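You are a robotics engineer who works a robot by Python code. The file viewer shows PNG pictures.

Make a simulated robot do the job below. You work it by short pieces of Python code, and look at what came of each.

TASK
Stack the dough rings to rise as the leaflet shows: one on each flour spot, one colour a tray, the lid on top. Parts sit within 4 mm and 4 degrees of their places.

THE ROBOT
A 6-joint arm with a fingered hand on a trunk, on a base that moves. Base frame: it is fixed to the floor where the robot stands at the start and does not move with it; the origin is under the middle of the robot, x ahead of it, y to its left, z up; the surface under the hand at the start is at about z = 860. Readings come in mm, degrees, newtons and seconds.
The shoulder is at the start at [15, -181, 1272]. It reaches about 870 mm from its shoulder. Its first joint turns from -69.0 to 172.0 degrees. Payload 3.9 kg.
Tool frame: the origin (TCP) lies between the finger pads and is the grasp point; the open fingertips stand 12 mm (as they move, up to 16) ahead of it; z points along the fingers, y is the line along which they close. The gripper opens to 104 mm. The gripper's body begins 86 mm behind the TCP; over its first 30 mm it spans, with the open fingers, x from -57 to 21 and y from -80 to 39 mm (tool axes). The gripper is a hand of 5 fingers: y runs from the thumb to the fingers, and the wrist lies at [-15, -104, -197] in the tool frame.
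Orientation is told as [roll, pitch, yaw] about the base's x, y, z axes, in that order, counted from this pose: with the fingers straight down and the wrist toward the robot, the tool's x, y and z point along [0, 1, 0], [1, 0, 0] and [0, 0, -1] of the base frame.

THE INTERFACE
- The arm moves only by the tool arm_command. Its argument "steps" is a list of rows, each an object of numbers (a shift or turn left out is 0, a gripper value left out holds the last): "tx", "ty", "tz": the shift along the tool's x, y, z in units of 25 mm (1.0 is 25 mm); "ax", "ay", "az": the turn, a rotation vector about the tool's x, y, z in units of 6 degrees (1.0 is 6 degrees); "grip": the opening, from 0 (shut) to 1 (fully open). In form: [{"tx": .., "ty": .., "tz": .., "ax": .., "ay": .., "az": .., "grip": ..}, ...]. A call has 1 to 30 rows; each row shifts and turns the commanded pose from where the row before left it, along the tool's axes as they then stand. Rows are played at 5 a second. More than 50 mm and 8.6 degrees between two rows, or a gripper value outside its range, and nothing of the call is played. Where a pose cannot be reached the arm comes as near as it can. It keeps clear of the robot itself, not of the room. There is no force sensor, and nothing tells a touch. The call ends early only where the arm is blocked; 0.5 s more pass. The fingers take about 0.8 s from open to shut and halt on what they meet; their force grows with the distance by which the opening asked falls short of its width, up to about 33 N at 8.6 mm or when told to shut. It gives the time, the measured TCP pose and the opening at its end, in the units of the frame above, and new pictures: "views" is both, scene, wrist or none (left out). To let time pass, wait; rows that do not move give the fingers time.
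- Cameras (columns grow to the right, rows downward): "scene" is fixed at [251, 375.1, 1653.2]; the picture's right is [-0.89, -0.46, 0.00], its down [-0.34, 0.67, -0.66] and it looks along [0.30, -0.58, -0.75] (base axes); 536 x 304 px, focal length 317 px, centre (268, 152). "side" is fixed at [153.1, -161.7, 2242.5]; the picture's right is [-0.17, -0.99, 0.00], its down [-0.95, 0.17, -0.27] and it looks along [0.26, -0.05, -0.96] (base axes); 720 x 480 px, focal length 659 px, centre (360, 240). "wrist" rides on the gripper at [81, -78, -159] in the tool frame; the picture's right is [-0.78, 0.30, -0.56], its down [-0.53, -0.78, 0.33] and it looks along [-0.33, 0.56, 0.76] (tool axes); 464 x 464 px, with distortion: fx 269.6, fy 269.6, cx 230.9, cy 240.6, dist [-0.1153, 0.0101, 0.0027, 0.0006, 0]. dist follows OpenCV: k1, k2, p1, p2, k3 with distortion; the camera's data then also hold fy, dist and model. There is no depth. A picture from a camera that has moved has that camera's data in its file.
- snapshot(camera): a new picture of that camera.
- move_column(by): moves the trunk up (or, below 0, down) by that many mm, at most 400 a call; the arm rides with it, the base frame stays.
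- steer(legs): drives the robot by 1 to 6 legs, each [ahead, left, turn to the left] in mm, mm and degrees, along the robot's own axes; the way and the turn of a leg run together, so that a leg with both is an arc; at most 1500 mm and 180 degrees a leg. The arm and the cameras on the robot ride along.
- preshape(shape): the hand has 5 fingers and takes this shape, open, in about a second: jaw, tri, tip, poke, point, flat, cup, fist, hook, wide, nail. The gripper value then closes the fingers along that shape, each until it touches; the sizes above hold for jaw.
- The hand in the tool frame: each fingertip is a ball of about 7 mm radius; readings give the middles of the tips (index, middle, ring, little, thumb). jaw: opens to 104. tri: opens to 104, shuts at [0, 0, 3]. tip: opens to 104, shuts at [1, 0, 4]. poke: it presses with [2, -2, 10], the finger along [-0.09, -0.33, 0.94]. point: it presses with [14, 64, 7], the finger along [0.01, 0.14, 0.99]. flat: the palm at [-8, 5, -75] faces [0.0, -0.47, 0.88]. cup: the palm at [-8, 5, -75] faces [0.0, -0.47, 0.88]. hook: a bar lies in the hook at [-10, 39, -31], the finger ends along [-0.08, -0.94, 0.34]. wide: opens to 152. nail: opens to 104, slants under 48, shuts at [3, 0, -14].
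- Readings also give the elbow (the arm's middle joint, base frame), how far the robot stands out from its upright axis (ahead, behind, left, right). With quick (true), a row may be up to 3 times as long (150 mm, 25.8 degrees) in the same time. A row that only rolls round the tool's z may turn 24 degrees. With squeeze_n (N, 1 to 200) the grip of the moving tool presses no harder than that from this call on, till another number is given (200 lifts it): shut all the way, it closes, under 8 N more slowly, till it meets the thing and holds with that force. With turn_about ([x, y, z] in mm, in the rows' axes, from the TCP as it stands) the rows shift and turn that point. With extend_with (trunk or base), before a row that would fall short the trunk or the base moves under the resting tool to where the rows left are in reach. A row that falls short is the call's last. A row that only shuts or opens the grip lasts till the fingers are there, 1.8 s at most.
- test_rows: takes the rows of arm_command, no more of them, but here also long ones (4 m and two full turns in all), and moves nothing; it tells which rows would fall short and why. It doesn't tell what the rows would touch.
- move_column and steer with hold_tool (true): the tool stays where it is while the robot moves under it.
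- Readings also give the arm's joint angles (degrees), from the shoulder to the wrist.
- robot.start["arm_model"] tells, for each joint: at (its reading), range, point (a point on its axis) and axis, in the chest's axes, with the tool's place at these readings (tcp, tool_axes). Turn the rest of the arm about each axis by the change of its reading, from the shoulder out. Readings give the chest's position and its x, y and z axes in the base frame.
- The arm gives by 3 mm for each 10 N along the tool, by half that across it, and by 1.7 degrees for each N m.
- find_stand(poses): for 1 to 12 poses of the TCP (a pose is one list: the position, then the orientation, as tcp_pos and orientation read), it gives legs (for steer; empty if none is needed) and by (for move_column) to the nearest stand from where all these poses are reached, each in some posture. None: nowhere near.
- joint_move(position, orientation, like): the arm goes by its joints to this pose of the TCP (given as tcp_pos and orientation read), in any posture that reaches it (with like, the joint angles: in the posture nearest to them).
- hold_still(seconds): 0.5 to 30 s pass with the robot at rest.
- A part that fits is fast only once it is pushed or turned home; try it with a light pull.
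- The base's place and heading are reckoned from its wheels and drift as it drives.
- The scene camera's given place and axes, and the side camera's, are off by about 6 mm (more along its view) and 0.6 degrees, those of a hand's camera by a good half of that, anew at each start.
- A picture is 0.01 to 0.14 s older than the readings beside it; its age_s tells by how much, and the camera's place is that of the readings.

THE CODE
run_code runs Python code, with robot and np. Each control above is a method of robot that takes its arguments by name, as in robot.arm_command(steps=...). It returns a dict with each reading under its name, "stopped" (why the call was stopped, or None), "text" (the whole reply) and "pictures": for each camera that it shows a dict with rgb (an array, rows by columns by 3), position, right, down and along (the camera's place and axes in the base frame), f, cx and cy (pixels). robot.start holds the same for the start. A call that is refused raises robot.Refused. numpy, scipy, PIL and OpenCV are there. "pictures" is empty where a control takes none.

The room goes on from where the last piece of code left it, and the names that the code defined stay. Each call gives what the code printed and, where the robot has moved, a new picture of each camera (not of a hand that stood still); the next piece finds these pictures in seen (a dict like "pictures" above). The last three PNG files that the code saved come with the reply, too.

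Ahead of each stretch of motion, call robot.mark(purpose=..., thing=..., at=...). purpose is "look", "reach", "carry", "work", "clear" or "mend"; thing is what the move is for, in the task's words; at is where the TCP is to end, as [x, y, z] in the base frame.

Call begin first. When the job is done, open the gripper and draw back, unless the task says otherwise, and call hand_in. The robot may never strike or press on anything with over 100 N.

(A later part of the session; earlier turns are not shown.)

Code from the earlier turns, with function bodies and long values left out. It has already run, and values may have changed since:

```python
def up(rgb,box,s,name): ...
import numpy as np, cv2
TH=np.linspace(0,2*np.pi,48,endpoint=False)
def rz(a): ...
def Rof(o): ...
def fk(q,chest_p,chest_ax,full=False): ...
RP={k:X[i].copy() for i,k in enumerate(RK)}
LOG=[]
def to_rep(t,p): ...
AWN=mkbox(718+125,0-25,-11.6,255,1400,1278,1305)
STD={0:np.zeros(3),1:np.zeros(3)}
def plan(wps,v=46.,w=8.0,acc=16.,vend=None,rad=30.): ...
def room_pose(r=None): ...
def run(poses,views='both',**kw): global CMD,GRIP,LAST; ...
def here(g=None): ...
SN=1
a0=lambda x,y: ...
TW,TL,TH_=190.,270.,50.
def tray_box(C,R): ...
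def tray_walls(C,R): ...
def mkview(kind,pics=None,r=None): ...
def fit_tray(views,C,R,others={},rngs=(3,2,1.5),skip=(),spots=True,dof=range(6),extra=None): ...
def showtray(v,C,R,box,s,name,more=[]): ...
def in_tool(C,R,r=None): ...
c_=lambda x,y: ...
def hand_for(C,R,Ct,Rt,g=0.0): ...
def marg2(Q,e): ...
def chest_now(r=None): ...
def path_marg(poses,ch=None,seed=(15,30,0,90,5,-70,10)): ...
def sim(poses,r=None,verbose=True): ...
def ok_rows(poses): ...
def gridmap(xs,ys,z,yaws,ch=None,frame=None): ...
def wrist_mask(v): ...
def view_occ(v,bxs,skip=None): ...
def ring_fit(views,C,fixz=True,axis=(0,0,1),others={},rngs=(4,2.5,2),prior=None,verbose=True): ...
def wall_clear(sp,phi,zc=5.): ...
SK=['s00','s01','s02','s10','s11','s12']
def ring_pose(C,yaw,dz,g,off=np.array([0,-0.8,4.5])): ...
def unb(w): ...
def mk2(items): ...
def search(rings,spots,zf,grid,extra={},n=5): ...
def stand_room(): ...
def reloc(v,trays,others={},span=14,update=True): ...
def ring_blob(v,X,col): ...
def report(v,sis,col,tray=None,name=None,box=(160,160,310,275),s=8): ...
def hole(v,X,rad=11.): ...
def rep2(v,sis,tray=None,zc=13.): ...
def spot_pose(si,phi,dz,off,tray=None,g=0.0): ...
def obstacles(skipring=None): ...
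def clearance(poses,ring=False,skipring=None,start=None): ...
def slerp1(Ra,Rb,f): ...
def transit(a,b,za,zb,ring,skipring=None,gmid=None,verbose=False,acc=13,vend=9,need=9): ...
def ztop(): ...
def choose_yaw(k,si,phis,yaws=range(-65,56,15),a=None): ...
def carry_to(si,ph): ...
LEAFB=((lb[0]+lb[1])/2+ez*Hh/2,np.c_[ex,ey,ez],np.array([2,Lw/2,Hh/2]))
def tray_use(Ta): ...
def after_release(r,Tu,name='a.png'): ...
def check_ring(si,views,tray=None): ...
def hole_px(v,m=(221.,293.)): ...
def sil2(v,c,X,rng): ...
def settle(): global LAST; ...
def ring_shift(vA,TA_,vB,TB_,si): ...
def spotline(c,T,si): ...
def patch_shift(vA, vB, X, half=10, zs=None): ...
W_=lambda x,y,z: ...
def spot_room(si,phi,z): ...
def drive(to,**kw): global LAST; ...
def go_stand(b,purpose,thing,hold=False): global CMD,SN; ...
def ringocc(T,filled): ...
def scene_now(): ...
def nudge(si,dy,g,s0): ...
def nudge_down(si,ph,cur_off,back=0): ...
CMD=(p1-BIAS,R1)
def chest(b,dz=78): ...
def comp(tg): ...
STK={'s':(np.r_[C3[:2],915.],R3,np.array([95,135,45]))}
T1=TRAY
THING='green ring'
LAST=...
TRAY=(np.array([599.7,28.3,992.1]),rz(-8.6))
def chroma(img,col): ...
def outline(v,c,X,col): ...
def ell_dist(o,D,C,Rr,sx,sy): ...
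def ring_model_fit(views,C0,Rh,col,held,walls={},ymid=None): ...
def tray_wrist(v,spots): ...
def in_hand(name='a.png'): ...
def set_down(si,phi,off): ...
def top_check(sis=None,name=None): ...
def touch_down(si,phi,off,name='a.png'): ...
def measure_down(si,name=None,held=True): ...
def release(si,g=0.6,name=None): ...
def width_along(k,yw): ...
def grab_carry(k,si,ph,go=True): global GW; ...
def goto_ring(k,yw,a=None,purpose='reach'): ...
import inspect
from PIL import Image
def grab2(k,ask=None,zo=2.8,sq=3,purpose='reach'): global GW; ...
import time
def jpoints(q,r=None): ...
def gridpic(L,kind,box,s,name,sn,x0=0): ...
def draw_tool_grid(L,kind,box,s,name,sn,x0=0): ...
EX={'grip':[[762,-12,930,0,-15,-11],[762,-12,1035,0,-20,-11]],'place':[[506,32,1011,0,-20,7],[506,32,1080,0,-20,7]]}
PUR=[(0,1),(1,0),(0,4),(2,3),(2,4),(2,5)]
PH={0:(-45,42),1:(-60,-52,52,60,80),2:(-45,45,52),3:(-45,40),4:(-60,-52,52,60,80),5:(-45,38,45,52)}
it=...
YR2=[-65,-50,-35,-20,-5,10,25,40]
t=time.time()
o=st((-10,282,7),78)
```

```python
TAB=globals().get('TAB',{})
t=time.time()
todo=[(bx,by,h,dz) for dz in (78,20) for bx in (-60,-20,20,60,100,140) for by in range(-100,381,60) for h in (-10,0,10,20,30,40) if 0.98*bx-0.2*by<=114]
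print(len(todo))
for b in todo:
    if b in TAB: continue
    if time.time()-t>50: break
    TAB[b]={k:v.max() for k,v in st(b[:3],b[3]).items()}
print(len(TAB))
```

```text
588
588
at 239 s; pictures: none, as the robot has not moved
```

```python
t=time.time()
for b in todo:
    if b in TAB: continue
    if time.time()-t>50: break
    TAB[b]={k:v.max() for k,v in st(b[:3],b[3]).items()}
print(len(TAB))
def fmt(T): return ' '.join('%s:%d'%(k if isinstance(k,str) else '%d%d'%k,v) for k,v in T.items() if v>2)
print('tray stands'); 
for b,T in sorted(TAB.items(),key=lambda x:-min(x[1]['grip'],x[1]['place']))[:25]: print(b,fmt(T))
print('lid stands')
for b,T in sorted(TAB.items(),key=lambda x:-min(x[1]['lid'],x[1]['lidpl']))[:25]: print(b,fmt(T))
```

```text
588
tray stands
(-60, 80, 40, 78) grip:15 place:14 lidpl:17 01:16 10:16 s00:30 s01:31 s02:3 s10:22 s11:10
(-60, 20, 40, 20) grip:18 place:13 lidpl:5 01:17 10:9 s00:22 s01:24 s02:13 s10:11 s11:27
(100, 380, -10, 78) grip:12 place:15 lidpl:13 10:18 s00:15 s01:14 s02:19 s10:7 s11:11 s12:22
(-60, 80, 30, 20) grip:13 place:12 lidpl:8 01:24 10:21 s00:23 s01:21 s02:27 s10:11 s11:18 s12:7
(60, 320, 0, 78) grip:14 place:12 lidpl:13 10:25 23:14 s00:18 s01:17 s02:22 s10:9 s11:17 s12:31
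(-20, 200, 20, 78) grip:12 place:13 lidpl:15 10:31 s00:25 s01:26 s02:34 s10:16 s11:29 s12:5
(60, 320, -10, 20) grip:12 place:13 lidpl:8 10:24 23:15 s00:9 s01:11 s02:14 s12:9
(20, 260, 10, 78) grip:14 place:12 lidpl:14 10:29 23:4 s00:21 s01:21 s02:27 s10:13 s11:23 s12:25
(-60, 20, 40, 78) grip:11 place:11 lidpl:13 01:23 10:25 s00:29 s01:32 s02:19 s10:20 s11:33
(100, 320, -10, 78) grip:12 place:10 lidpl:10 10:25 23:14 s00:7 s01:12 s02:16 s11:6 s12:17
(-60, 140, 30, 20) grip:15 place:10 lidpl:9 01:18 10:19 s00:22 s01:24 s02:25 s10:12 s11:25
(100, 380, -10, 20) grip:19 place:10 lidpl:5 10:24 s00:8 s01:8 s02:16 s11:5 s12:16
(140, 380, -10, 78) grip:18 place:10 lidpl:10 10:25 s00:11 s01:12 s02:18 s10:4 s11:14 s12:29
(20, 260, 0, 20) grip:12 place:10 lidpl:8 10:29 23:23 24:10 s00:14 s01:13 s02:16 s10:4 s11:4 s12:13
(-20, 140, 30, 78) grip:19 place:10 lidpl:14 01:21 10:24 s00:25 s01:33 s02:12 s10:17 s11:22
(-20, 200, 10, 20) grip:10 place:9 lidpl:9 10:32 23:4 s00:19 s01:16 s02:18 s10:8 s11:8 s12:17
(20, 320, 0, 20) grip:9 place:14 lidpl:10 10:23 23:15 s00:16 s01:15 s02:18 s10:5 s11:9 s12:18
(-20, 260, 10, 20) grip:9 place:13 lidpl:10 10:28 s00:19 s01:17 s02:20 s10:8 s11:13 s12:25
(-20, 80, 40, 78) grip:23 place:8 lidpl:15 01:6 s00:27 s01:25 s10:19
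(-60, 140, 30, 78) grip:7 place:16 lidpl:17 01:10 10:30 s00:29 s01:31 s02:29 s10:21 s11:30
(-20, 200, 20, 20) grip:19 place:7 lidpl:7 01:14 10:30 s00:17 s01:19 s02:27 s10:8 s11:23
(60, 320, 0, 20) grip:20 place:7 lidpl:5 10:30 23:14 s00:11 s01:11 s02:15 s11:10 s12:25
(100, 320, 0, 78) grip:21 place:7 lidpl:10 10:30 23:15 s00:13 s01:16 s02:23 s10:7 s11:22 s12:23
(20, 200, 20, 78) grip:22 place:7 lidpl:12 01:18 10:32 s00:21 s01:27 s02:28 s10:13 s11:29
(60, 260, 0, 78) grip:16 place:7 lidpl:11 10:30 23:23 24:9 s00:11 s01:15 s02:19 s10:3 s11:10 s12:23
lid stands
(140, 260, 10, 78) grip:22 lid:7 lidpl:7 01:27 10:23 s00:12 s01:28 s10:5 s11:4
(100, 200, 20, 78) grip:25 lid:6 lidpl:8 01:23 10:3 s00:15 s01:30 s10:7
(60, -40, 40, 78) grip:21 lid:6 lidpl:3 10:10 s00:16 s01:25 s11:14
(100, 140, 30, 78) grip:26 lid:18 lidpl:2 s00:17 s10:5
(100, -40, 40, 78) grip:17 lid:18 lidpl:2 10:8 s00:10 s01:23 s11:7
(20, 80, 40, 20) grip:34 lid:6 s00:17 s10:6
(60, -100, 40, 20) grip:17 lid:8 01:5 10:4 s00:11 s01:10 s02:17 s12:3
(60, 140, 30, 20) grip:33 lid:13 s00:11 s01:15
(100, 140, 20, 78) grip:18 lid:8 01:30 10:16 04:5 s00:11 s01:23 s11:13
(140, 260, 10, 20) grip:24 lid:16 01:27 s00:3 s01:25
(140, 200, 20, 78) grip:21 lid:20 01:6 s00:13 s01:13
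(140, 200, 10, 78) grip:13 lid:11 01:31 10:25 s00:7 s01:17 s02:17 s11:12
(60, 20, 40, 78) grip:27 lid:11 s00:16 s01:18 s10:8 s11:2
(100, 20, 30, 78) grip:14 lid:14 01:14 10:14 s00:6 s01:17 s02:6 s11:9
(100, 200, 20, 20) grip:28 lid:15 01:5 s00:7 s01:25
(100, 80, 30, 78) grip:19 lid:17 10:5 s00:12 s01:25
(60, -40, 30, 20) grip:12 01:17 10:14 s00:5 s01:6 s02:11 s12:2
(100, 80, 20, 78) grip:11 lid:6 01:32 10:24 s00:2 s01:12 s02:20 s11:8
(140, 140, 20, 78) grip:13 lid:20 01:10 10:13 s00:8 s01:23 s11:4
(100, 140, 10, 20) grip:8 lid:3 01:36 10:25 04:15 s01:2 s02:13 s12:8
(60, 20, 30, 20) grip:18 lid:9 01:10 10:7 s00:9 s01:11 s02:15 s11:9
(100, 20, 40, 78) grip:21 lid:21 s00:12
(100, 80, 20, 20) grip:11 lid:15 01:16 10:11 s00:3 s01:4 s02:18 s11:3
(140, 200, 20, 20) grip:25 lid:25 s00:4 s01:7
(100, 140, 30, 20) grip:30 lid:23 s00:9
at 239 s; pictures: none, as the robot has not moved
```

```python
import itertools
t=time.time()
todo2=[(bx,by,h,78) for bx in (-60,-20,20,60,100) for by in range(-130,351,60) for h in (-15,-5,5,15,25,35) if 0.98*bx-0.2*by<=114]
for b in todo2:
    if b not in TAB and time.time()-t<45: TAB[b]={k:v.max() for k,v in st(b[:3],b[3]).items()}
Bs=list(TAB); RM=np.array([[TAB[b][k] for k in PUR] for b in Bs]); SM=np.array([[TAB[b][s] for s in SK] for b in Bs])
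TM=np.array([min(TAB[b]['grip'],TAB[b]['place']) for b in Bs]); LM=np.array([min(TAB[b]['lid'],TAB[b]['lidpl']) for b in Bs])
def cover(thr,lid):
    out=[]
    for i in np.where(TM>=thr)[0]:
        ra=RM[i]>=thr; sa=SM[i]>=thr
        for j in range(len(Bs)):
            if lid and LM[j]<min(thr,2): continue
            rb=RM[j]>=thr; sb=SM[j]>=thr
            if not (ra|rb).all() or not (sa|sb).all(): continue
            lo=max((~rb).sum(),(~sb).sum()); hi=min(ra.sum(),sa.sum())
            if lo<=hi: out.append((Bs[i],Bs[j],lo,hi))
    return out
for thr in (12,10,8,6,4,2):
    o=cover(thr,False); print(thr,len(o),len(cover(thr,True)))
    if 0<len(o)<30:
        for a,b,lo,hi in o: print('  ',a,fmt(TAB[a]),'|',b,fmt(TAB[b]),lo,hi)
print('(2,5) stands')
for b,T in sorted(TAB.items(),key=lambda x:-min(x[1][(2,5)],x[1]['s02']))[:14]: print(b,fmt(T))
```

```text
12 0 0
10 0 0
8 0 0
6 0 0
4 7 0
   (20, 200, 10, 78) grip:15 place:4 lidpl:12 01:10 10:33 23:6 s00:16 s01:19 s02:24 s10:7 s11:14 s12:29 | (-60, -40, 10, 20) 01:18 10:27 04:8 23:20 24:20 25:5 s01:6 s02:13 s11:3 s12:6 3 3
   (20, 260, 0, 20) grip:12 place:10 lidpl:8 10:29 23:23 24:10 s00:14 s01:13 s02:16 s10:4 s11:4 s12:13 | (20, 20, 10, 78) grip:3 01:27 10:32 04:14 23:9 25:6 s01:12 s02:16 s11:3 s12:7 3 3
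   (20, 260, 0, 20) grip:12 place:10 lidpl:8 10:29 23:23 24:10 s00:14 s01:13 s02:16 s10:4 s11:4 s12:13 | (-60, -40, 10, 20) 01:18 10:27 04:8 23:20 24:20 25:5 s01:6 s02:13 s11:3 s12:6 3 3
   (20, 260, 0, 20) grip:12 place:10 lidpl:8 10:29 23:23 24:10 s00:14 s01:13 s02:16 s10:4 s11:4 s12:13 | (-20, 20, 10, 20) 01:24 10:32 04:10 23:5 25:4 s01:13 s02:16 s11:2 s12:5 3 3
   (20, 230, 5, 78) grip:10 place:5 lidpl:14 10:29 23:17 24:14 s00:14 s01:19 s02:22 s10:6 s11:12 s12:23 | (20, 20, 10, 78) grip:3 01:27 10:32 04:14 23:9 25:6 s01:12 s02:16 s11:3 s12:7 3 3
   (20, 230, 5, 78) grip:10 place:5 lidpl:14 10:29 23:17 24:14 s00:14 s01:19 s02:22 s10:6 s11:12 s12:23 | (-60, -40, 10, 20) 01:18 10:27 04:8 23:20 24:20 25:5 s01:6 s02:13 s11:3 s12:6 3 3
   (20, 230, 5, 78) grip:10 place:5 lidpl:14 10:29 23:17 24:14 s00:14 s01:19 s02:22 s10:6 s11:12 s12:23 | (-20, 20, 10, 20) 01:24 10:32 04:10 23:5 25:4 s01:13 s02:16 s11:2 s12:5 3 3
2 74 0
(2,5) stands
(-60, 80, 10, 78) lidpl:5 10:27 23:34 24:27 25:20 s00:7 s01:17 s02:24 s11:13 s12:18
(-60, 20, 10, 78) 01:6 10:26 23:35 24:30 25:21 s00:2 s01:12 s02:19 s11:10 s12:13
(-20, 110, 5, 78) 01:4 10:29 23:34 24:28 25:19 s00:3 s01:15 s02:22 s11:9 s12:14
(-60, 50, 5, 78) 10:24 23:36 24:31 25:23 s01:8 s02:17 s11:8 s12:12
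(-20, 140, 0, 20) 10:29 23:30 24:27 25:17 s01:13 s02:18 s11:6 s12:7
(-20, 50, 5, 78) 01:13 10:28 23:34 24:31 25:25 s01:11 s02:16 s11:6 s12:9
(20, 140, 0, 78) 01:10 10:30 23:34 24:27 25:16 s01:13 s02:19 s11:5 s12:10
(-60, 80, 0, 20) 10:24 23:37 24:31 25:22 s01:6 s02:14 s11:6 s12:10
(-20, 80, 0, 78) 10:25 23:37 24:31 25:22 s01:6 s02:14 s11:5 s12:8
(-20, 80, 0, 20) 01:13 10:28 23:33 24:33 25:26 s01:9 s02:14 s11:2 s12:6
(60, 140, 0, 78) 01:20 10:34 23:18 24:13 25:19 s01:10 s02:14 s12:7
(-20, 140, 10, 78) lidpl:9 01:5 10:31 23:10 24:7 25:14 s00:11 s01:23 s02:23 s11:13 s12:17
(-60, 80, 0, 78) 10:20 23:32 24:26 25:15 s01:3 s02:13 s11:6 s12:11
(20, 80, 0, 78) 01:17 10:28 23:33 24:33 25:26 s01:8 s02:13 s12:6
at 239 s; pictures: none, as the robot has not moved
```

```python
t=time.time()
YR3=[-80,-72,-65,-57,-50,-42,-35,-20,10,25,35]
PH[1]=(52,65,80,90); PH[4]=(52,65,80,90,98); PH[2]=(45,52); PH[5]=(45,52)
itR={k:[[RP[k][0],RP[k][1],z,0,0,y] for z in (890,945) for y in YR3] for k in [(0,4),(2,3),(2,4),(2,5)]}
for si in (1,2,4,5): itR[SK[si]]=[spot_room(si,ph,z) for z in (1015,1079) for ph in PH[si]]
stR=mk2(itR); TR={}
for b in [(bx,by,h) for bx in (-40,-20,0,20,40) for by in (-40,-20,0,20,40,60) for h in (6,9,12,15)]:
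    TR[b]=stR(b,78)
L_=sorted(TR.items(),key=lambda x:-min(v.max() for v in x[1].values()))
for b,T in L_[:10]: print(b,fmt({k:v.max() for k,v in T.items()}))
for k,v in L_[0][1].items(): print(k,v.round())
print(time.time()-t)
itD={'lid':[[852,-34,895,0,0,y] for y in (-14,-3)]*2,'lidup':[[815,-25,1085,0,-20,y] for y in (-14,-3)]*2,'lidpl':[[600,28,z,0,0,y] for z in (1066,1100) for y in (-8,2)]}
stD=mk2(itD); TD={}
for b in [(bx,by,h) for bx in (0,30,60,90,120,150) for by in range(-60,331,40) for h in (10,17,24,31,38,45) if 0.98*bx-0.2*by<=114]:
    o={dz:stD(b,dz) for dz in (78,20,-40)}
    TD[b]=(max(o[dz]['lid'][1] for dz in o),o[78]['lidup'][1],o[78]['lidpl'][1],o[78]['lid'][1])
for b,T in sorted(TD.items(),key=lambda x:-min(x[1][:3]))[:10]: print(b,np.round(T))
print()
for b,T in sorted(TD.items(),key=lambda x:-min(x[1]))[:10]: print(b,np.round(T))
print(time.time()-t)
```

```text
(-20, 0, 12) 04:5 23:24 24:16 25:6 s01:14 s02:18 s11:7 s12:10
(-40, -40, 12) 04:8 23:29 24:25 25:14 s01:8 s02:14 s11:7 s12:5
(0, 0, 9) 04:11 23:23 24:21 25:7 s01:11 s02:13 s11:4 s12:4
(0, 20, 9) 04:3 23:25 24:18 25:6 s01:13 s02:16 s11:4 s12:8
(-20, -20, 9) 04:8 23:31 24:26 25:18 s01:8 s02:12 s11:5 s12:3
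(-40, -20, 15) 04:6 23:23 24:14 s01:13 s02:20 s11:9 s12:12
(20, 20, 9) 04:13 23:21 25:6 s01:12 s02:14 s11:2 s12:6
(-20, -20, 12) 04:11 23:24 24:20 s01:11 s02:15 s11:7 s12:6
(-40, -40, 9) 23:32 24:29 25:28 s01:5 s02:11 s11:4 s12:2
(0, -20, 9) 04:15 23:26 24:21 s01:9 s02:10 s11:3
(0, 4) [-22. -22. -21. -20.   1.   6.   6.  -9. -24. -27. -28.]
(2, 3) [ 14.  19.  25.  19.  11. -20. -22. -23. -24. -23. -22.]
(2, 4) [ 16.   6. -20. -23. -23. -26. -26. -26. -23. -39. -21.]
(2, 5) [-20. -23. -25. -26. -27. -28. -27. -24. -45.  -2.   6.]
s01 [ 9. 12. 14. 12.]
s02 [16. 18.]
s11 [-1.  3.  7.  7.  4.]
s12 [ 8. 10.]
10.045291662216187
(60, 180, 24) [ 13.  34.  12. -22.]
(90, 220, 17) [ 15.  35.  11. -21.]
(120, 300, 10) [ 13.  35.  11. -22.]
(120, 260, 10) [ 16.  34.  11. -21.]
(60, 140, 31) [19. 37.  9. -2.]
(90, 180, 24) [21. 39.  9.  9.]
(0, 20, 45) [  9.  32.   9. -23.]
(30, 140, 31) [  9.  33.  14. -23.]
(30, 100, 31) [  9.  32.   8. -23.]
(120, 220, 17) [23. 38.  7. 11.]

(90, 180, 24) [21. 39.  9.  9.]
(120, 220, 17) [23. 38.  7. 11.]
(150, 260, 10) [23. 35.  6. 12.]
(60, -20, 38) [20. 34.  5.  5.]
(90, -20, 38) [26. 32.  4. 16.]
(90, 140, 24) [22. 36.  3.  9.]
(90, 100, 24) [21. 30.  3.  9.]
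(60, 60, 38) [23. 39.  3. 12.]
(90, 20, 31) [23. 28.  3. 13.]
(60, -60, 45) [22. 37.  3. 10.]
42.18064641952515
at 239 s; pictures: none, as the robot has not moved
```

```python
itL={'grip':[[762,-12,930,0,-15,-11],[762,-12,1040,0,-20,-11]],'place':[[506,32,1011,0,-20,7],[506,32,1050,0,-20,7]]}
for k in [(1,0),(0,1)]: itL[k]=[[RP[k][0],RP[k][1],z,0,0,y] for z in (890,945) for y in YR2]
for si in (0,3): itL[SK[si]]=[spot_room(si,ph,z) for z in (1015,1079) for ph in PH[si]]
stL=mk2(itL); TL={b:stL(b,78) for b in [(bx,by,h) for bx in (-75,-60,-45,-30) for by in (20,50,80,110) for h in (30,34,38,42)]}
L_=sorted(TL.items(),key=lambda x:-min(v.max() for v in x[1].values()))
for b,T in L_[:8]: print(b,fmt({k:v.max() for k,v in T.items()}))
for k,v in L_[0][1].items(): print(k,v.round())
vs=mkview('side',robot.snapshot(camera='side')['pictures']); vc=mkview('scene',robot.snapshot(camera='scene')['pictures'])
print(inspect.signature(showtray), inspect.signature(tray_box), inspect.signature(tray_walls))
o=fit_tray([vs,vc],np.array([846.9,-49.3,960.]),rz(-26.1),{'t2':tray_box(*TRAY)},dof=[0,1,2,5]); print(o)
```

```text
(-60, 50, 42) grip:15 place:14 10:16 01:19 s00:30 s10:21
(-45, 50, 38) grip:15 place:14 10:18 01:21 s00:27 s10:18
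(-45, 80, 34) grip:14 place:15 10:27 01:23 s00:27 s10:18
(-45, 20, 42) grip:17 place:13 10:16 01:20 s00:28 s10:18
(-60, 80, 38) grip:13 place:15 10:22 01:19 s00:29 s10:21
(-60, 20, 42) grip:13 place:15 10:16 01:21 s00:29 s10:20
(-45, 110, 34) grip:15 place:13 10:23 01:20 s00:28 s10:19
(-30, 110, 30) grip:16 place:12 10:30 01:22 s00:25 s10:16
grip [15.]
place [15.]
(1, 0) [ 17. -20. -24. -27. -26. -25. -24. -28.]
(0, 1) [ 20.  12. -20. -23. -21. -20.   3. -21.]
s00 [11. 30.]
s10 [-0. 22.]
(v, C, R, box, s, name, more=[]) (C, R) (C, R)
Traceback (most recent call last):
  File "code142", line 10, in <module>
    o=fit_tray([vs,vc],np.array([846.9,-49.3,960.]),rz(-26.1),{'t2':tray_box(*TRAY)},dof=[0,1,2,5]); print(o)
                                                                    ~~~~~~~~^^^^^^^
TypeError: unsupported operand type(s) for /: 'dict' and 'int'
at 239 s; pictures: none, as the robot has not moved
```

```python
import types, dis
mine=set('TL TD TR TM LM RM SM TAB EX PUR Bs AM st it L_ fmt cover C ps pc pw vs vc cs cc out g a b k r v d off x ob J YR2 YR3 itL itR itD stL stR stD t o im p R res grid todo tg pl q f n L Cr Rh pics p2'.split())
def gl(code):
    s={i.argval for i in dis.get_instructions(code) if i.opname=='LOAD_GLOBAL'}
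    for c_ in code.co_consts:
        if isinstance(c_,types.CodeType): s|=gl(c_)
    return s
for n_,f_ in list(globals().items()):
    if isinstance(f_,types.FunctionType) and f_.__globals__ is globals():
        u=gl(f_.__code__)&mine
        if u: print(n_,u)
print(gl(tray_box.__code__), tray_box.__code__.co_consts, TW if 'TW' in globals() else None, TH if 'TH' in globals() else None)
```

```text
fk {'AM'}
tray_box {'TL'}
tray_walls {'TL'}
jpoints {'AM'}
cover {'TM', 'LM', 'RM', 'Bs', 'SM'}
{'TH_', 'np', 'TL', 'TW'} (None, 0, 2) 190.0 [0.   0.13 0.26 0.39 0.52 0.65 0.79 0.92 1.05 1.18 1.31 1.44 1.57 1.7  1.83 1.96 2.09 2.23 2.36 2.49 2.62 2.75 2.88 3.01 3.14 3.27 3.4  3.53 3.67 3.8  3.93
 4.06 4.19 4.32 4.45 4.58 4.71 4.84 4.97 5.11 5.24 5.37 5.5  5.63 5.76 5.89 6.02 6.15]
at 239 s; pictures: none, as the robot has not moved
```

```python
TL=270.0
allg=set()
for n_,f_ in list(globals().items()):
    if isinstance(f_,types.FunctionType) and f_.__globals__ is globals(): allg|=gl(f_.__code__)
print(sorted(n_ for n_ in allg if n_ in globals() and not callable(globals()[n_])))
print(tray_box(*TRAY)); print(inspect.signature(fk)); print(fk(np.array(LAST['joint angles']))[0] if isinstance(fk(np.array(LAST['joint angles'])),tuple) else None, np.array(LAST['chest axes'])@(np.array(LAST['tcp_pos'])-LAST['chest position']))
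o=fit_tray([vs,vc],np.array([846.9,-49.3,960.]),rz(-26.1),{'t2':tray_box(*TRAY)},dof=[0,1,2,5]); print(o)
```

```text
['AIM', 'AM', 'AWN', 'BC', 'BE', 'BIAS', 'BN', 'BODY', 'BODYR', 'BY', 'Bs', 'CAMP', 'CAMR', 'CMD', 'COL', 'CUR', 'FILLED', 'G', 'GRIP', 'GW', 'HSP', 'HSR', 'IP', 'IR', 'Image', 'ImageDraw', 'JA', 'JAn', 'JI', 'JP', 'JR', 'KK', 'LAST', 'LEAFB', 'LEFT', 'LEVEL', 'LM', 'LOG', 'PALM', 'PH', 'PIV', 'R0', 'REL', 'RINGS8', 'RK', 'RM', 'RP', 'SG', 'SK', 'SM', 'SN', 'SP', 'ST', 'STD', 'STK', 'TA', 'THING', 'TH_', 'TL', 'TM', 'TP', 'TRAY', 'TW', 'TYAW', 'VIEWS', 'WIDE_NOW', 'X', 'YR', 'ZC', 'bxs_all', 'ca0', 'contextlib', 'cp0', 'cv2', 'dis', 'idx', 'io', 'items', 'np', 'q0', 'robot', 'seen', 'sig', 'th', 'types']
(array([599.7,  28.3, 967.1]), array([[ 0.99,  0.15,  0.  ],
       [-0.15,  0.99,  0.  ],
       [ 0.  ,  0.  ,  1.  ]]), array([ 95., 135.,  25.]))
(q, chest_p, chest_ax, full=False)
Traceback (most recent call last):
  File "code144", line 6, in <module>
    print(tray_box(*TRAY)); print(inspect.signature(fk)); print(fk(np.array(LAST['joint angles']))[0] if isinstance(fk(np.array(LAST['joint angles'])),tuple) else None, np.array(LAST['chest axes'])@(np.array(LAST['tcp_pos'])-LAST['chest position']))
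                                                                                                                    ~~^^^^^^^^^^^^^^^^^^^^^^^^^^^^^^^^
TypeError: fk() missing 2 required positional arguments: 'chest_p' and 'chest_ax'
at 239 s; pictures: none, as the robot has not moved
```

```python
print(fk(np.array(LAST['joint angles']),np.array(LAST['chest position']),np.array(LAST['chest axes']))[0], LAST['tcp_pos'])
o=fit_tray([vs,vc],np.array([846.9,-49.3,960.]),rz(-26.1),{'t2':tray_box(*TRAY)},dof=[0,1,2,5]); print(o)
T3=(o[0],o[1]); print(AWN, LEAFB)
showtray(vs,T3[0],T3[1],(160,60,340,190),5,'a.png')
```

```text
[548.06 -45.7  968.23] [546.3546143254086, -48.31433790754084, 965.5563189835349]
tray [847.4  -49.32 959.8 ] rpy [  0.     0.   -26.15] res 0.51 524 inl 0.91
(array([847.4 , -49.32, 959.8 ]), array([[ 0.9 ,  0.44,  0.  ],
       [-0.44,  0.9 ,  0.  ],
       [ 0.  ,  0.  ,  1.  ]]))
(array([ 843. ,  -25. , 1291.5]), array([[ 0.98,  0.2 ,  0.  ],
       [-0.2 ,  0.98,  0.  ],
       [ 0.  ,  0.  ,  1.  ]]), array([127.5, 700. ,  13.5])) (array([ 776.45, -494.02,  994.82]), array([[ 0.86,  0.2 ,  0.46],
       [-0.18,  0.98, -0.1 ],
       [-0.47,  0.  ,  0.88]]), array([  2.  , 211.32, 148.35]))
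at 239 s; pictures: a.png
```

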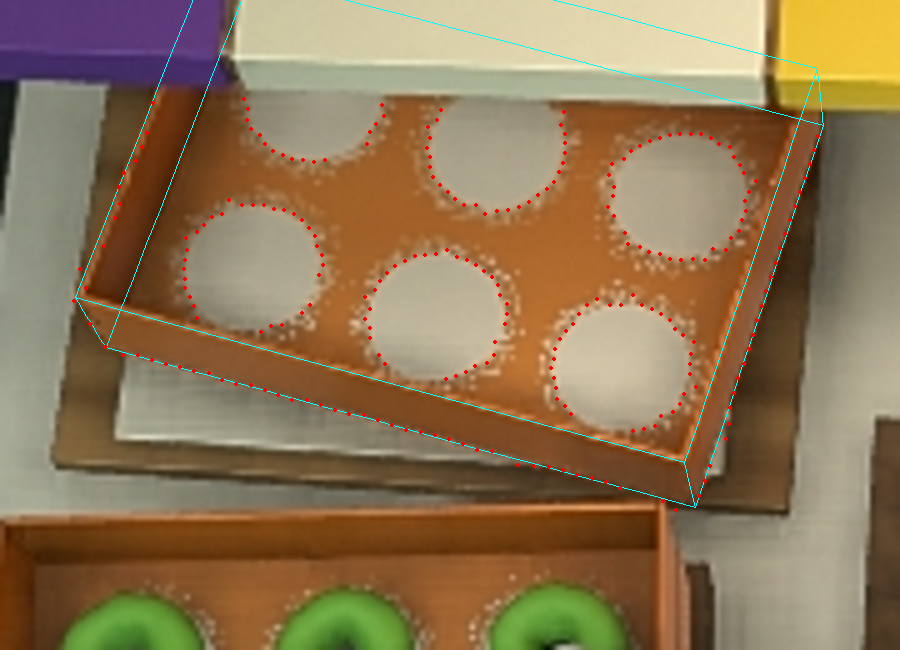

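```python
p,R,g=here(); tg=(np.array([p[0],p[1],1034.]),R,0.67)
robot.mark(purpose='clear',thing=THING,at=[float(x) for x in tg[0]])
pl=plan([here(),(p+[0,0,22],R,0.6),tg]); print(len(pl),ok_rows(pl)); run(pl,views=None)
robot.mark(purpose='reach',thing='tray',at=[763.5,-8.1,931.0])
r=robot.preshape(shape='jaw'); LAST=r; LOG.append(r); GRIP=1.0
r=go_stand((-45,72,35),'reach','tray'); print(LAST['text'])
pics=settle(); v=mkview('wrist',pics)
```

```text
4 True
t 239.9 room [ 547.68  -48.08 1034.  ] [ 0.    0.2  39.71] err [2.02 1.62 0.  ] [-0.26  0.15  0.15] w 71.2 q [ 26.  -3.   0. 106.  10. -97. -18.] chest z 1349.7
{'stopped': None, 'time_s': 242.7, 'tcp_pos': [494.2, 230.9, 1034.3], 'orientation': [0.0, 0.1, 57.4], 'gripper_width': 95.9, 'joint angles': [25.9, -3.0, 0.0, 105.7, 10.4, -96.8, -17.7], 'robot x, y, heading': [-43.4, 77.1, 34.4], 'chest position': [-62.6, 57.7, 1348.8]}
time_s: 242.7
tcp_pos: [494.2, 230.9, 1034.3]
orientation: [0.0, 0.1, 57.4]
gripper_width: 95.9
shape: jaw
fingertips: [[5.8, 59.5, 4.0], [-10.9, 59.4, 3.4], [-27.9, 59.3, -0.9], [-43.0, 57.3, -20.3], [0.8, -60.0, 0.9]]
joint angles: [25.9, -3.0, 0.0, 105.7, 10.4, -96.8, -17.7]
elbow: [202.1, 43.6, 1065.7]
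trunk travel left (down, up): [-453.0, 4.0]
robot x, y, heading: [-43.4, 77.1, 34.4]
stands out: [607.0, 308.0, 284.0, 284.0]
chest position: [-62.6, 57.7, 1348.8]
chest axes: [[0.8221, 0.5694, -0.0013], [-0.5694, 0.8221, 0.0008], [0.0016, 0.0001, 1.0]]
at 243 s; pictures: scene, wrist, side
```

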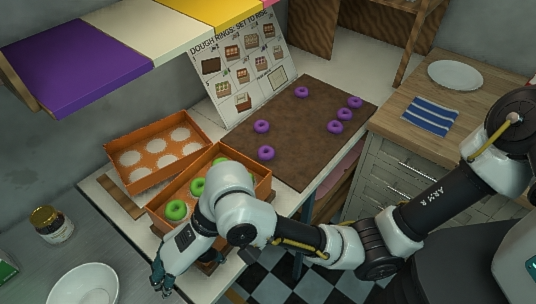

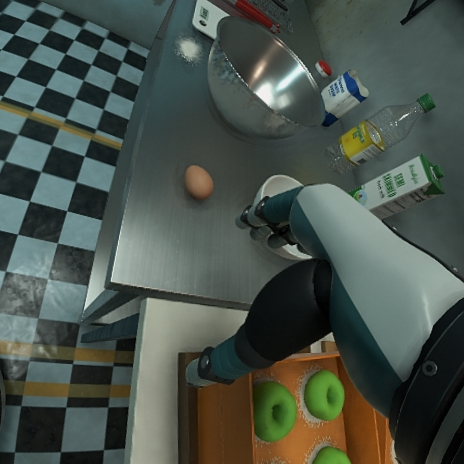

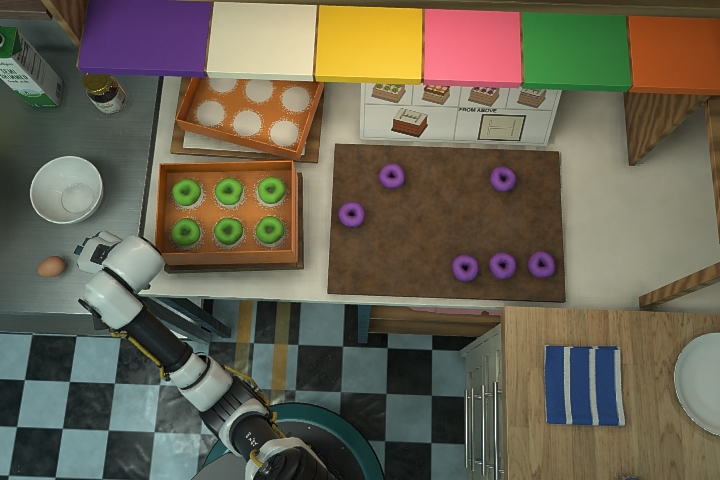

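```python
top_check(name='a.png')
print(SN,STD[SN]); reloc(v,[T1,TRAY],STK,14); print(STD[SN])
vs=mkview('side',robot.snapshot(camera='side')['pictures']); vc=mkview('scene',robot.snapshot(camera='scene')['pictures'])
o=fit_tray([vs],TRAY[0],TRAY[1],{},dof=[0,1,5],spots=False); print(o[0])
```

```text
s10 outline [ 0.8 -2.1 -0. ] [72, 0] hole [1.  2.7]
s00 outline [-0.5  0.5 -0.4] [72, 35] hole [0.8 5. ]
s11 outline [ 1.5 -2.1  0. ] [72, 0] hole [2.9 1.8]
s01 outline [-0.9 -0.6 -0. ] [72, 0] hole [1.3 1.3]
s02 outline [-0.5 -1.9 -0. ] [72, 0] hole [2.7 1. ]
s12 outline [1.3 0.1 0. ] [72, 0] hole [3.4 3.7]
5 [-0.06  0.98  0.51]
drift [-1.35  8.08  0.66  0.49] res 0.11 45
[-1.35  8.08  0.66]
tray [595.88  23.7  992.1 ] rpy [ 0.    0.   -8.73] res 0.64 81 inl 0.68
[595.88  23.7  992.1 ]
at 247 s; pictures: a.png
```

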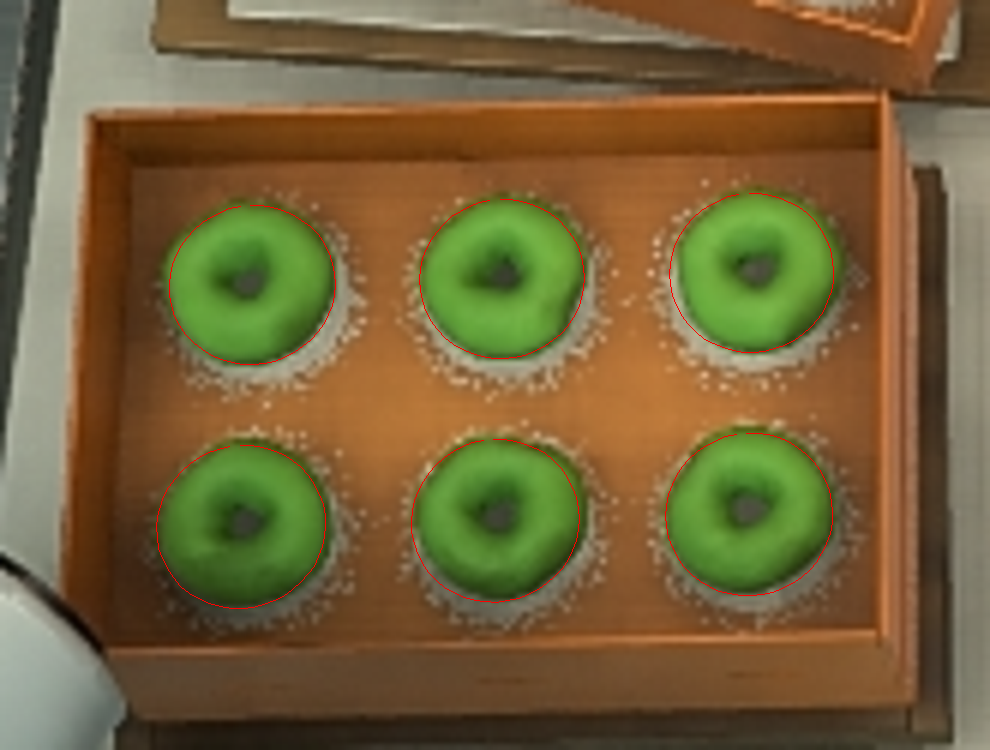

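```python
def to_pose(P,ori,g):
    t=STD[SN]; return (to_rep(t,np.array(P,float)), rz(-t[2])@Rof(ori), g)
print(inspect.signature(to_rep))
gp=T3[0]+T3[1]@np.array([-93.5,0,-29.]); print(gp)
hv=unb(to_pose([gp[0],gp[1],1022],[0,-15,-11],0.23))
mid=unb(to_pose([665,75,1036],[0,-10,14],0.45))
pl=plan([here(),mid,hv],vend=9); out=sim(pl)
for q,P in zip(out[0],pl):
    J=jpoints(q); print(P[0].round(),'elbow',J[3].round(),'fore',J[4].round(),'wrist',J[5].round())
print(ok_rows(pl))
```

```text
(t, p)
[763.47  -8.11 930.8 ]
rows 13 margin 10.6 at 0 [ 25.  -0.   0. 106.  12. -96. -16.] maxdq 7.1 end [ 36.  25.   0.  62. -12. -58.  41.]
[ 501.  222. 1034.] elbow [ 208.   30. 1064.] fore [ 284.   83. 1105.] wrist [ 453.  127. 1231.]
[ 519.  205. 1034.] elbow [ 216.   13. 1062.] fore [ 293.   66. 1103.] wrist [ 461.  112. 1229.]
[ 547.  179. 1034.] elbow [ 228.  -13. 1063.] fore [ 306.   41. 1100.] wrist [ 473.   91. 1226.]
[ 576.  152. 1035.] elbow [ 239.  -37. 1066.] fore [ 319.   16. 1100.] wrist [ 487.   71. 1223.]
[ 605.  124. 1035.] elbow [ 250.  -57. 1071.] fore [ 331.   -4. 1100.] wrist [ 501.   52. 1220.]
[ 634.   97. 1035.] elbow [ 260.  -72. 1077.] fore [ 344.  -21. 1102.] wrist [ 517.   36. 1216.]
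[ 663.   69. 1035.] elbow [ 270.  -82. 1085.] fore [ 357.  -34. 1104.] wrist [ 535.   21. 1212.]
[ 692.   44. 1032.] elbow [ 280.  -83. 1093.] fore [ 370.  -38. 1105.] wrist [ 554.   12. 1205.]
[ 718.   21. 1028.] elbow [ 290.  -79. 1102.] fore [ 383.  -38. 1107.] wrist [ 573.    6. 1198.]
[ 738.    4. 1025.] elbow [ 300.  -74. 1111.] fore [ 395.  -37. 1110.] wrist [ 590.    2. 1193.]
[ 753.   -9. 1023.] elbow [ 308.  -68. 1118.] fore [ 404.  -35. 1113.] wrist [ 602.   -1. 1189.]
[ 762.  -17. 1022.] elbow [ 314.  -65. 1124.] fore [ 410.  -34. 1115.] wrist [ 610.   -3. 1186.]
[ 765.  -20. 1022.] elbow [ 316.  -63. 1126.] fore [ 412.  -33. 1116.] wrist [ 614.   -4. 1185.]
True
at 249 s; pictures: scene, wrist, side
```

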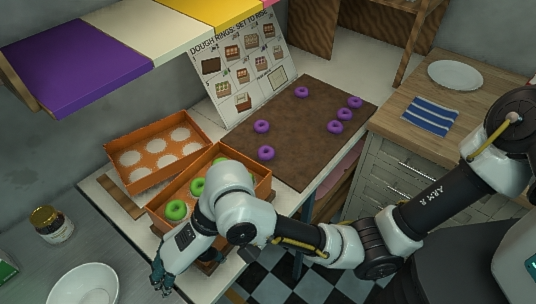

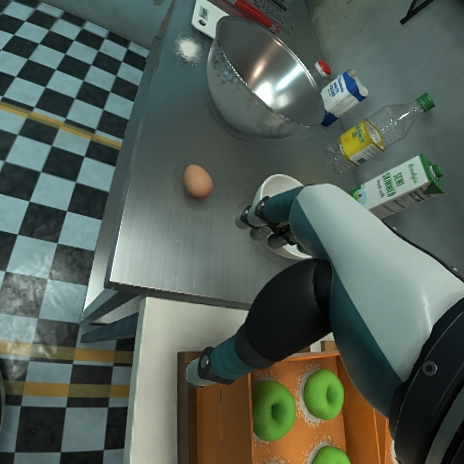

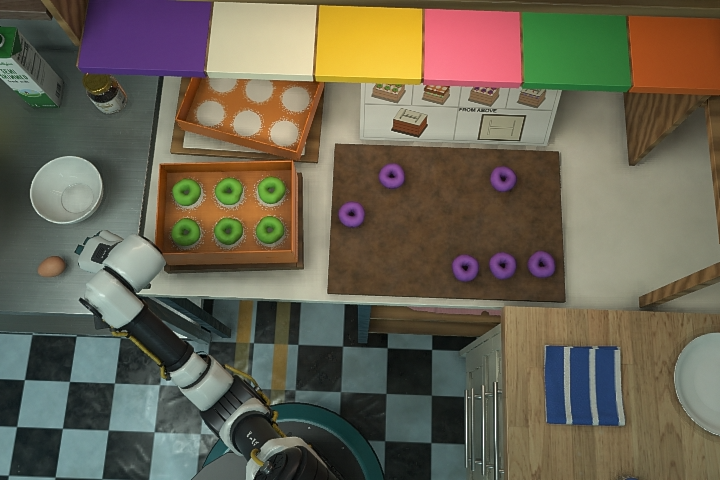

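```python
for i in range(3):
    r=robot.snapshot(camera='wrist'); print({k:r.get(k) for k in ('time_s','tcp_pos','orientation','gripper_width','robot x, y, heading','chest position','joint angles')}, r['pictures']['wrist']['position'], r['pictures']['wrist'].get('age_s'))
print(r['text'])
print(CMD)
```

```text
{'time_s': None, 'tcp_pos': None, 'orientation': None, 'gripper_width': None, 'robot x, y, heading': None, 'chest position': None, 'joint angles': None} [ 383.3  209.  1193.7] 0.044
{'time_s': None, 'tcp_pos': None, 'orientation': None, 'gripper_width': None, 'robot x, y, heading': None, 'chest position': None, 'joint angles': None} [ 383.3  209.  1193.7] 0.041
{'time_s': None, 'tcp_pos': None, 'orientation': None, 'gripper_width': None, 'robot x, y, heading': None, 'chest position': None, 'joint angles': None} [ 383.3  209.  1193.7] 0.037
taken
(array([ 493.8,  229.4, 1033.9]), array([[-0.84,  0.54, -0.  ],
       [ 0.54,  0.84, -0.  ],
       [ 0.  , -0.  , -1.  ]]))
at 251 s; pictures: none, as the robot has not moved
```

```python
print(pics['wrist']['position'], seen['wrist']['position'], pics['wrist']['along'], seen['wrist']['along'])
a1=vs['rgb'].astype(float); time.sleep(1.0); a2=robot.snapshot(camera='side')['pictures']['side']['rgb'].astype(float)
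w1=pics['wrist']['rgb'].astype(float); w2=robot.snapshot(camera='wrist')['pictures']['wrist']['rgb'].astype(float)
D=np.abs(cv2.GaussianBlur(a1-a2,(0,0),1)).max(2); Image.fromarray(np.clip(D*12,0,255).astype(np.uint8)).resize((1080,720)).save('a.png')
D=np.abs(cv2.GaussianBlur(w1-w2,(0,0),1)).max(2); Image.fromarray(np.clip(D*6,0,255).astype(np.uint8)).resize((696,696)).save('b.png')
```

```text
[ 383.1  208.  1193.1] [ 383.3  209.  1193.7] [ 0.58  0.29 -0.76] [ 0.58  0.29 -0.76]
at 253 s; pictures: a.png, b.png
```

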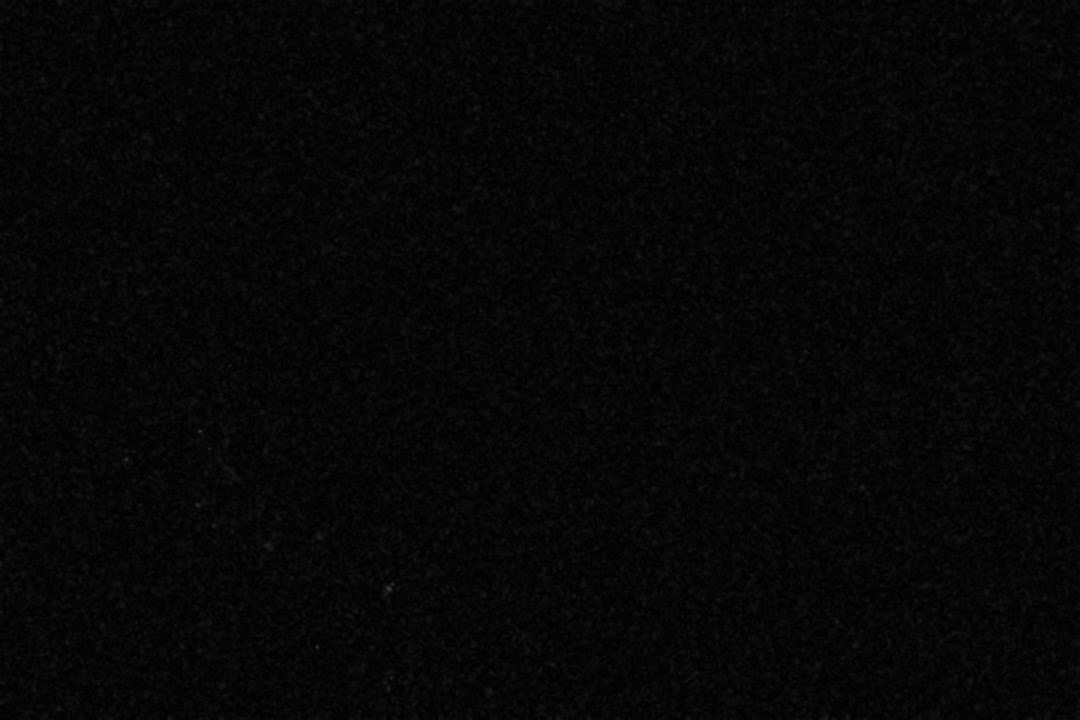

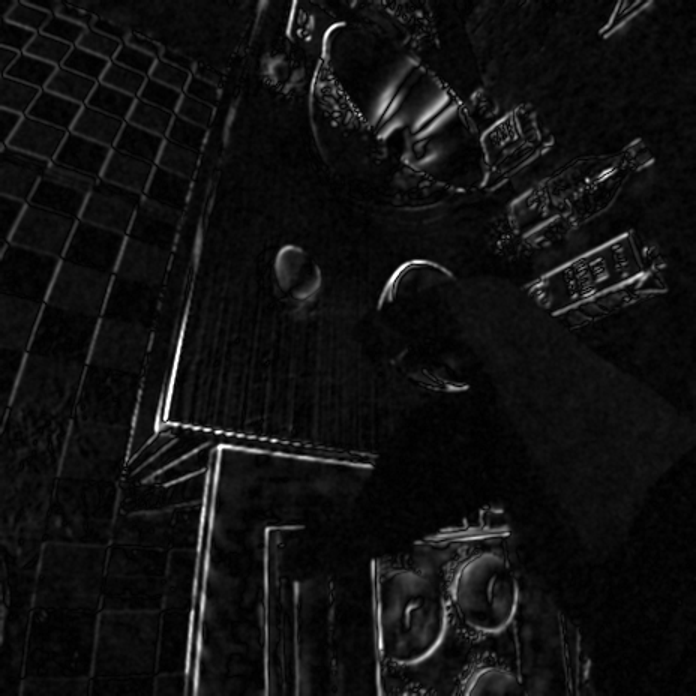

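```python
robot.mark(purpose='reach',thing='tray',at=[float(x) for x in hv[0]])
r=run(pl,views='wrist',squeeze_n=200)
pics=settle(); v=mkview('wrist',pics); reloc(v,[T1,TRAY],STK,10); print(STD[SN])
o=fit_tray([v],T3[0],T3[1],{'t2':tray_box(*TRAY)},dof=[0,1,2,5]); 
o2=fit_tray([v],TRAY[0],TRAY[1],{'t3':tray_box(*T3)},dof=[0,1,2,5],spots=False)
print(room_pose()[0], LAST['fingertips'])
showtray(v,o[0],o[1],(0,0,464,464),2,'a.png')
```

```text
t 256.8 room [ 763.58   -7.6  1020.9 ] [  0.   -15.3  -10.94] err [ 0.51  2.01 -0.7 ] [-0.06 -0.29  0.06] w 23.8 q [ 36.  24.   0.  64. -13. -60.  42.] chest z 1349.2
drift [-0.94  4.27  0.62  0.02] res 0.29 108
[-0.94  4.27  0.62]
tray [848.96 -51.76 956.41] rpy [  0.     0.   -26.09] res 0.59 260 inl 0.93
tray [601.79  -2.02 966.35] rpy [ 0.    0.   -8.52] res 1.04 65 inl 0.82
[ 763.28  -12.34 1019.85] [[6.4, 18.8, 3.8], [-11.0, 19.0, 3.4], [-27.1, 20.0, -0.3], [-42.9, 21.9, -12.5], [-0.1, -19.8, 3.4]]
at 257 s; pictures: scene, wrist, side, a.png
```

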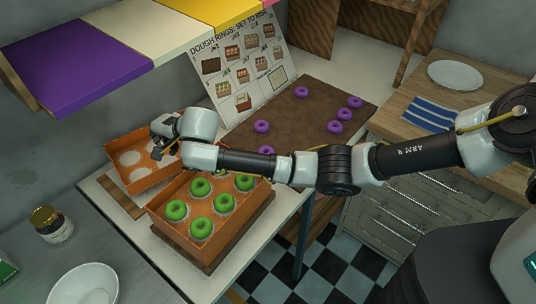

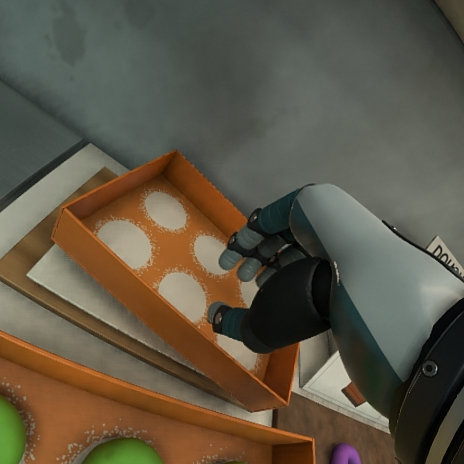

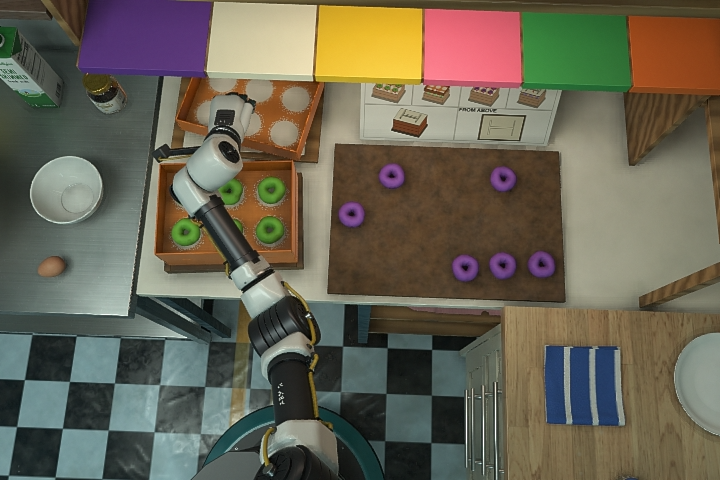

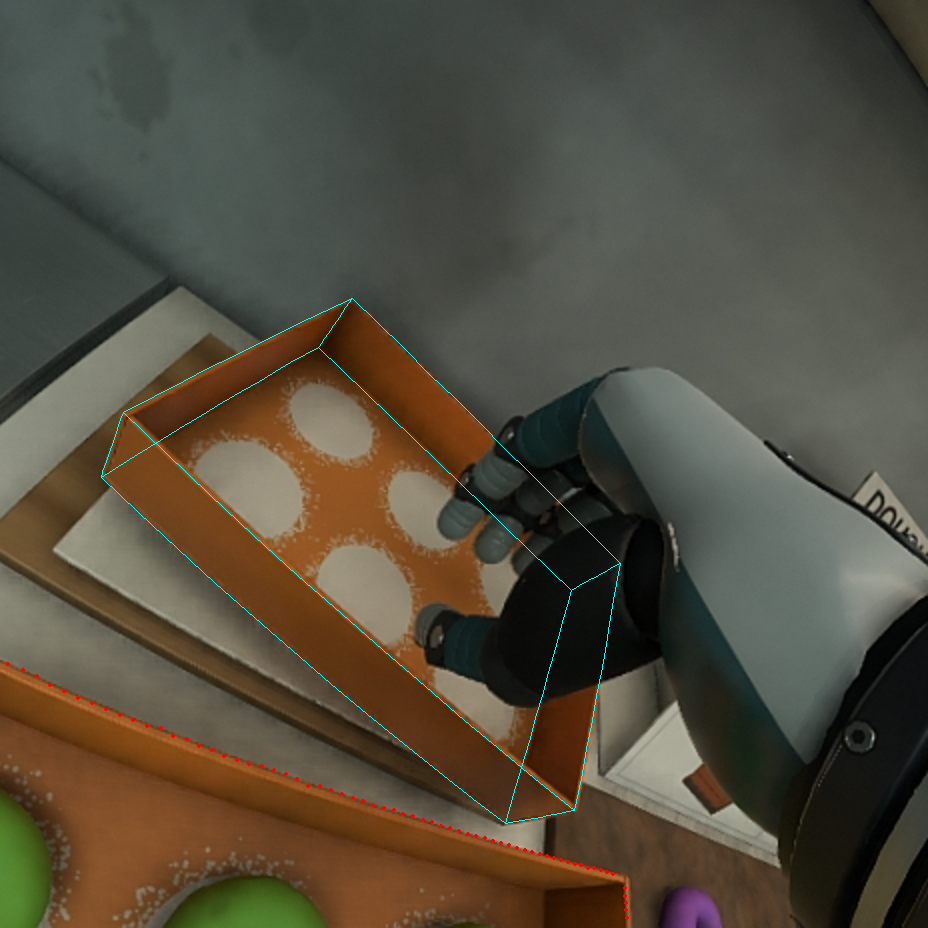

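```python
g1=comp(to_pose([gp[0]+0.3,gp[1]-0.5,985],[0,-15,-11],0.23)); g2=comp(to_pose([gp[0]+0.3,gp[1]-0.5,930.5],[0,-15,-11],0.23))
pl=plan([here(),g1,g2],v=24,acc=10,vend=7); print(len(pl),ok_rows(pl)); sim(pl)
robot.mark(purpose='reach',thing='tray',at=[float(x) for x in g2[0]])
r=run(pl,views='wrist'); pics=settle(); v=mkview('wrist',pics)
o=fit_tray([v],T3[0],T3[1],{'t2':tray_box(*TRAY),'t1':tray_box(*T1)},dof=[0,1,2,5]); p,Rh=room_pose(); print(o[1].T@(p-o[0]))
showtray(v,o[0],o[1],(0,0,464,464),2,'a.png')
up(robot.snapshot(camera='scene')['pictures']['scene']['rgb'],(100,80,300,240),5,'b.png')
```

```text
7 True
rows 7 margin 15.4 at 6 [ 36.  21.   0.  46. -20. -43.  50.] maxdq 3.9 end [ 36.  21.   0.  46. -20. -43.  50.]
t 258.6 room [763.42  -8.14 932.7 ] [  0.1  -15.1  -10.98] err [-0.62  1.69  0.45] [ 0.04 -0.22  0.14] w 23.8 q [ 36.  21.   0.  48. -20. -44.  50.] chest z 1349.2
tray [848.94 -51.91 959.4 ] rpy [  0.     0.   -26.14] res 0.62 186 inl 0.88
[-95.65   0.89 -26.31]
at 259 s; pictures: scene, wrist, side, a.png, b.png
```

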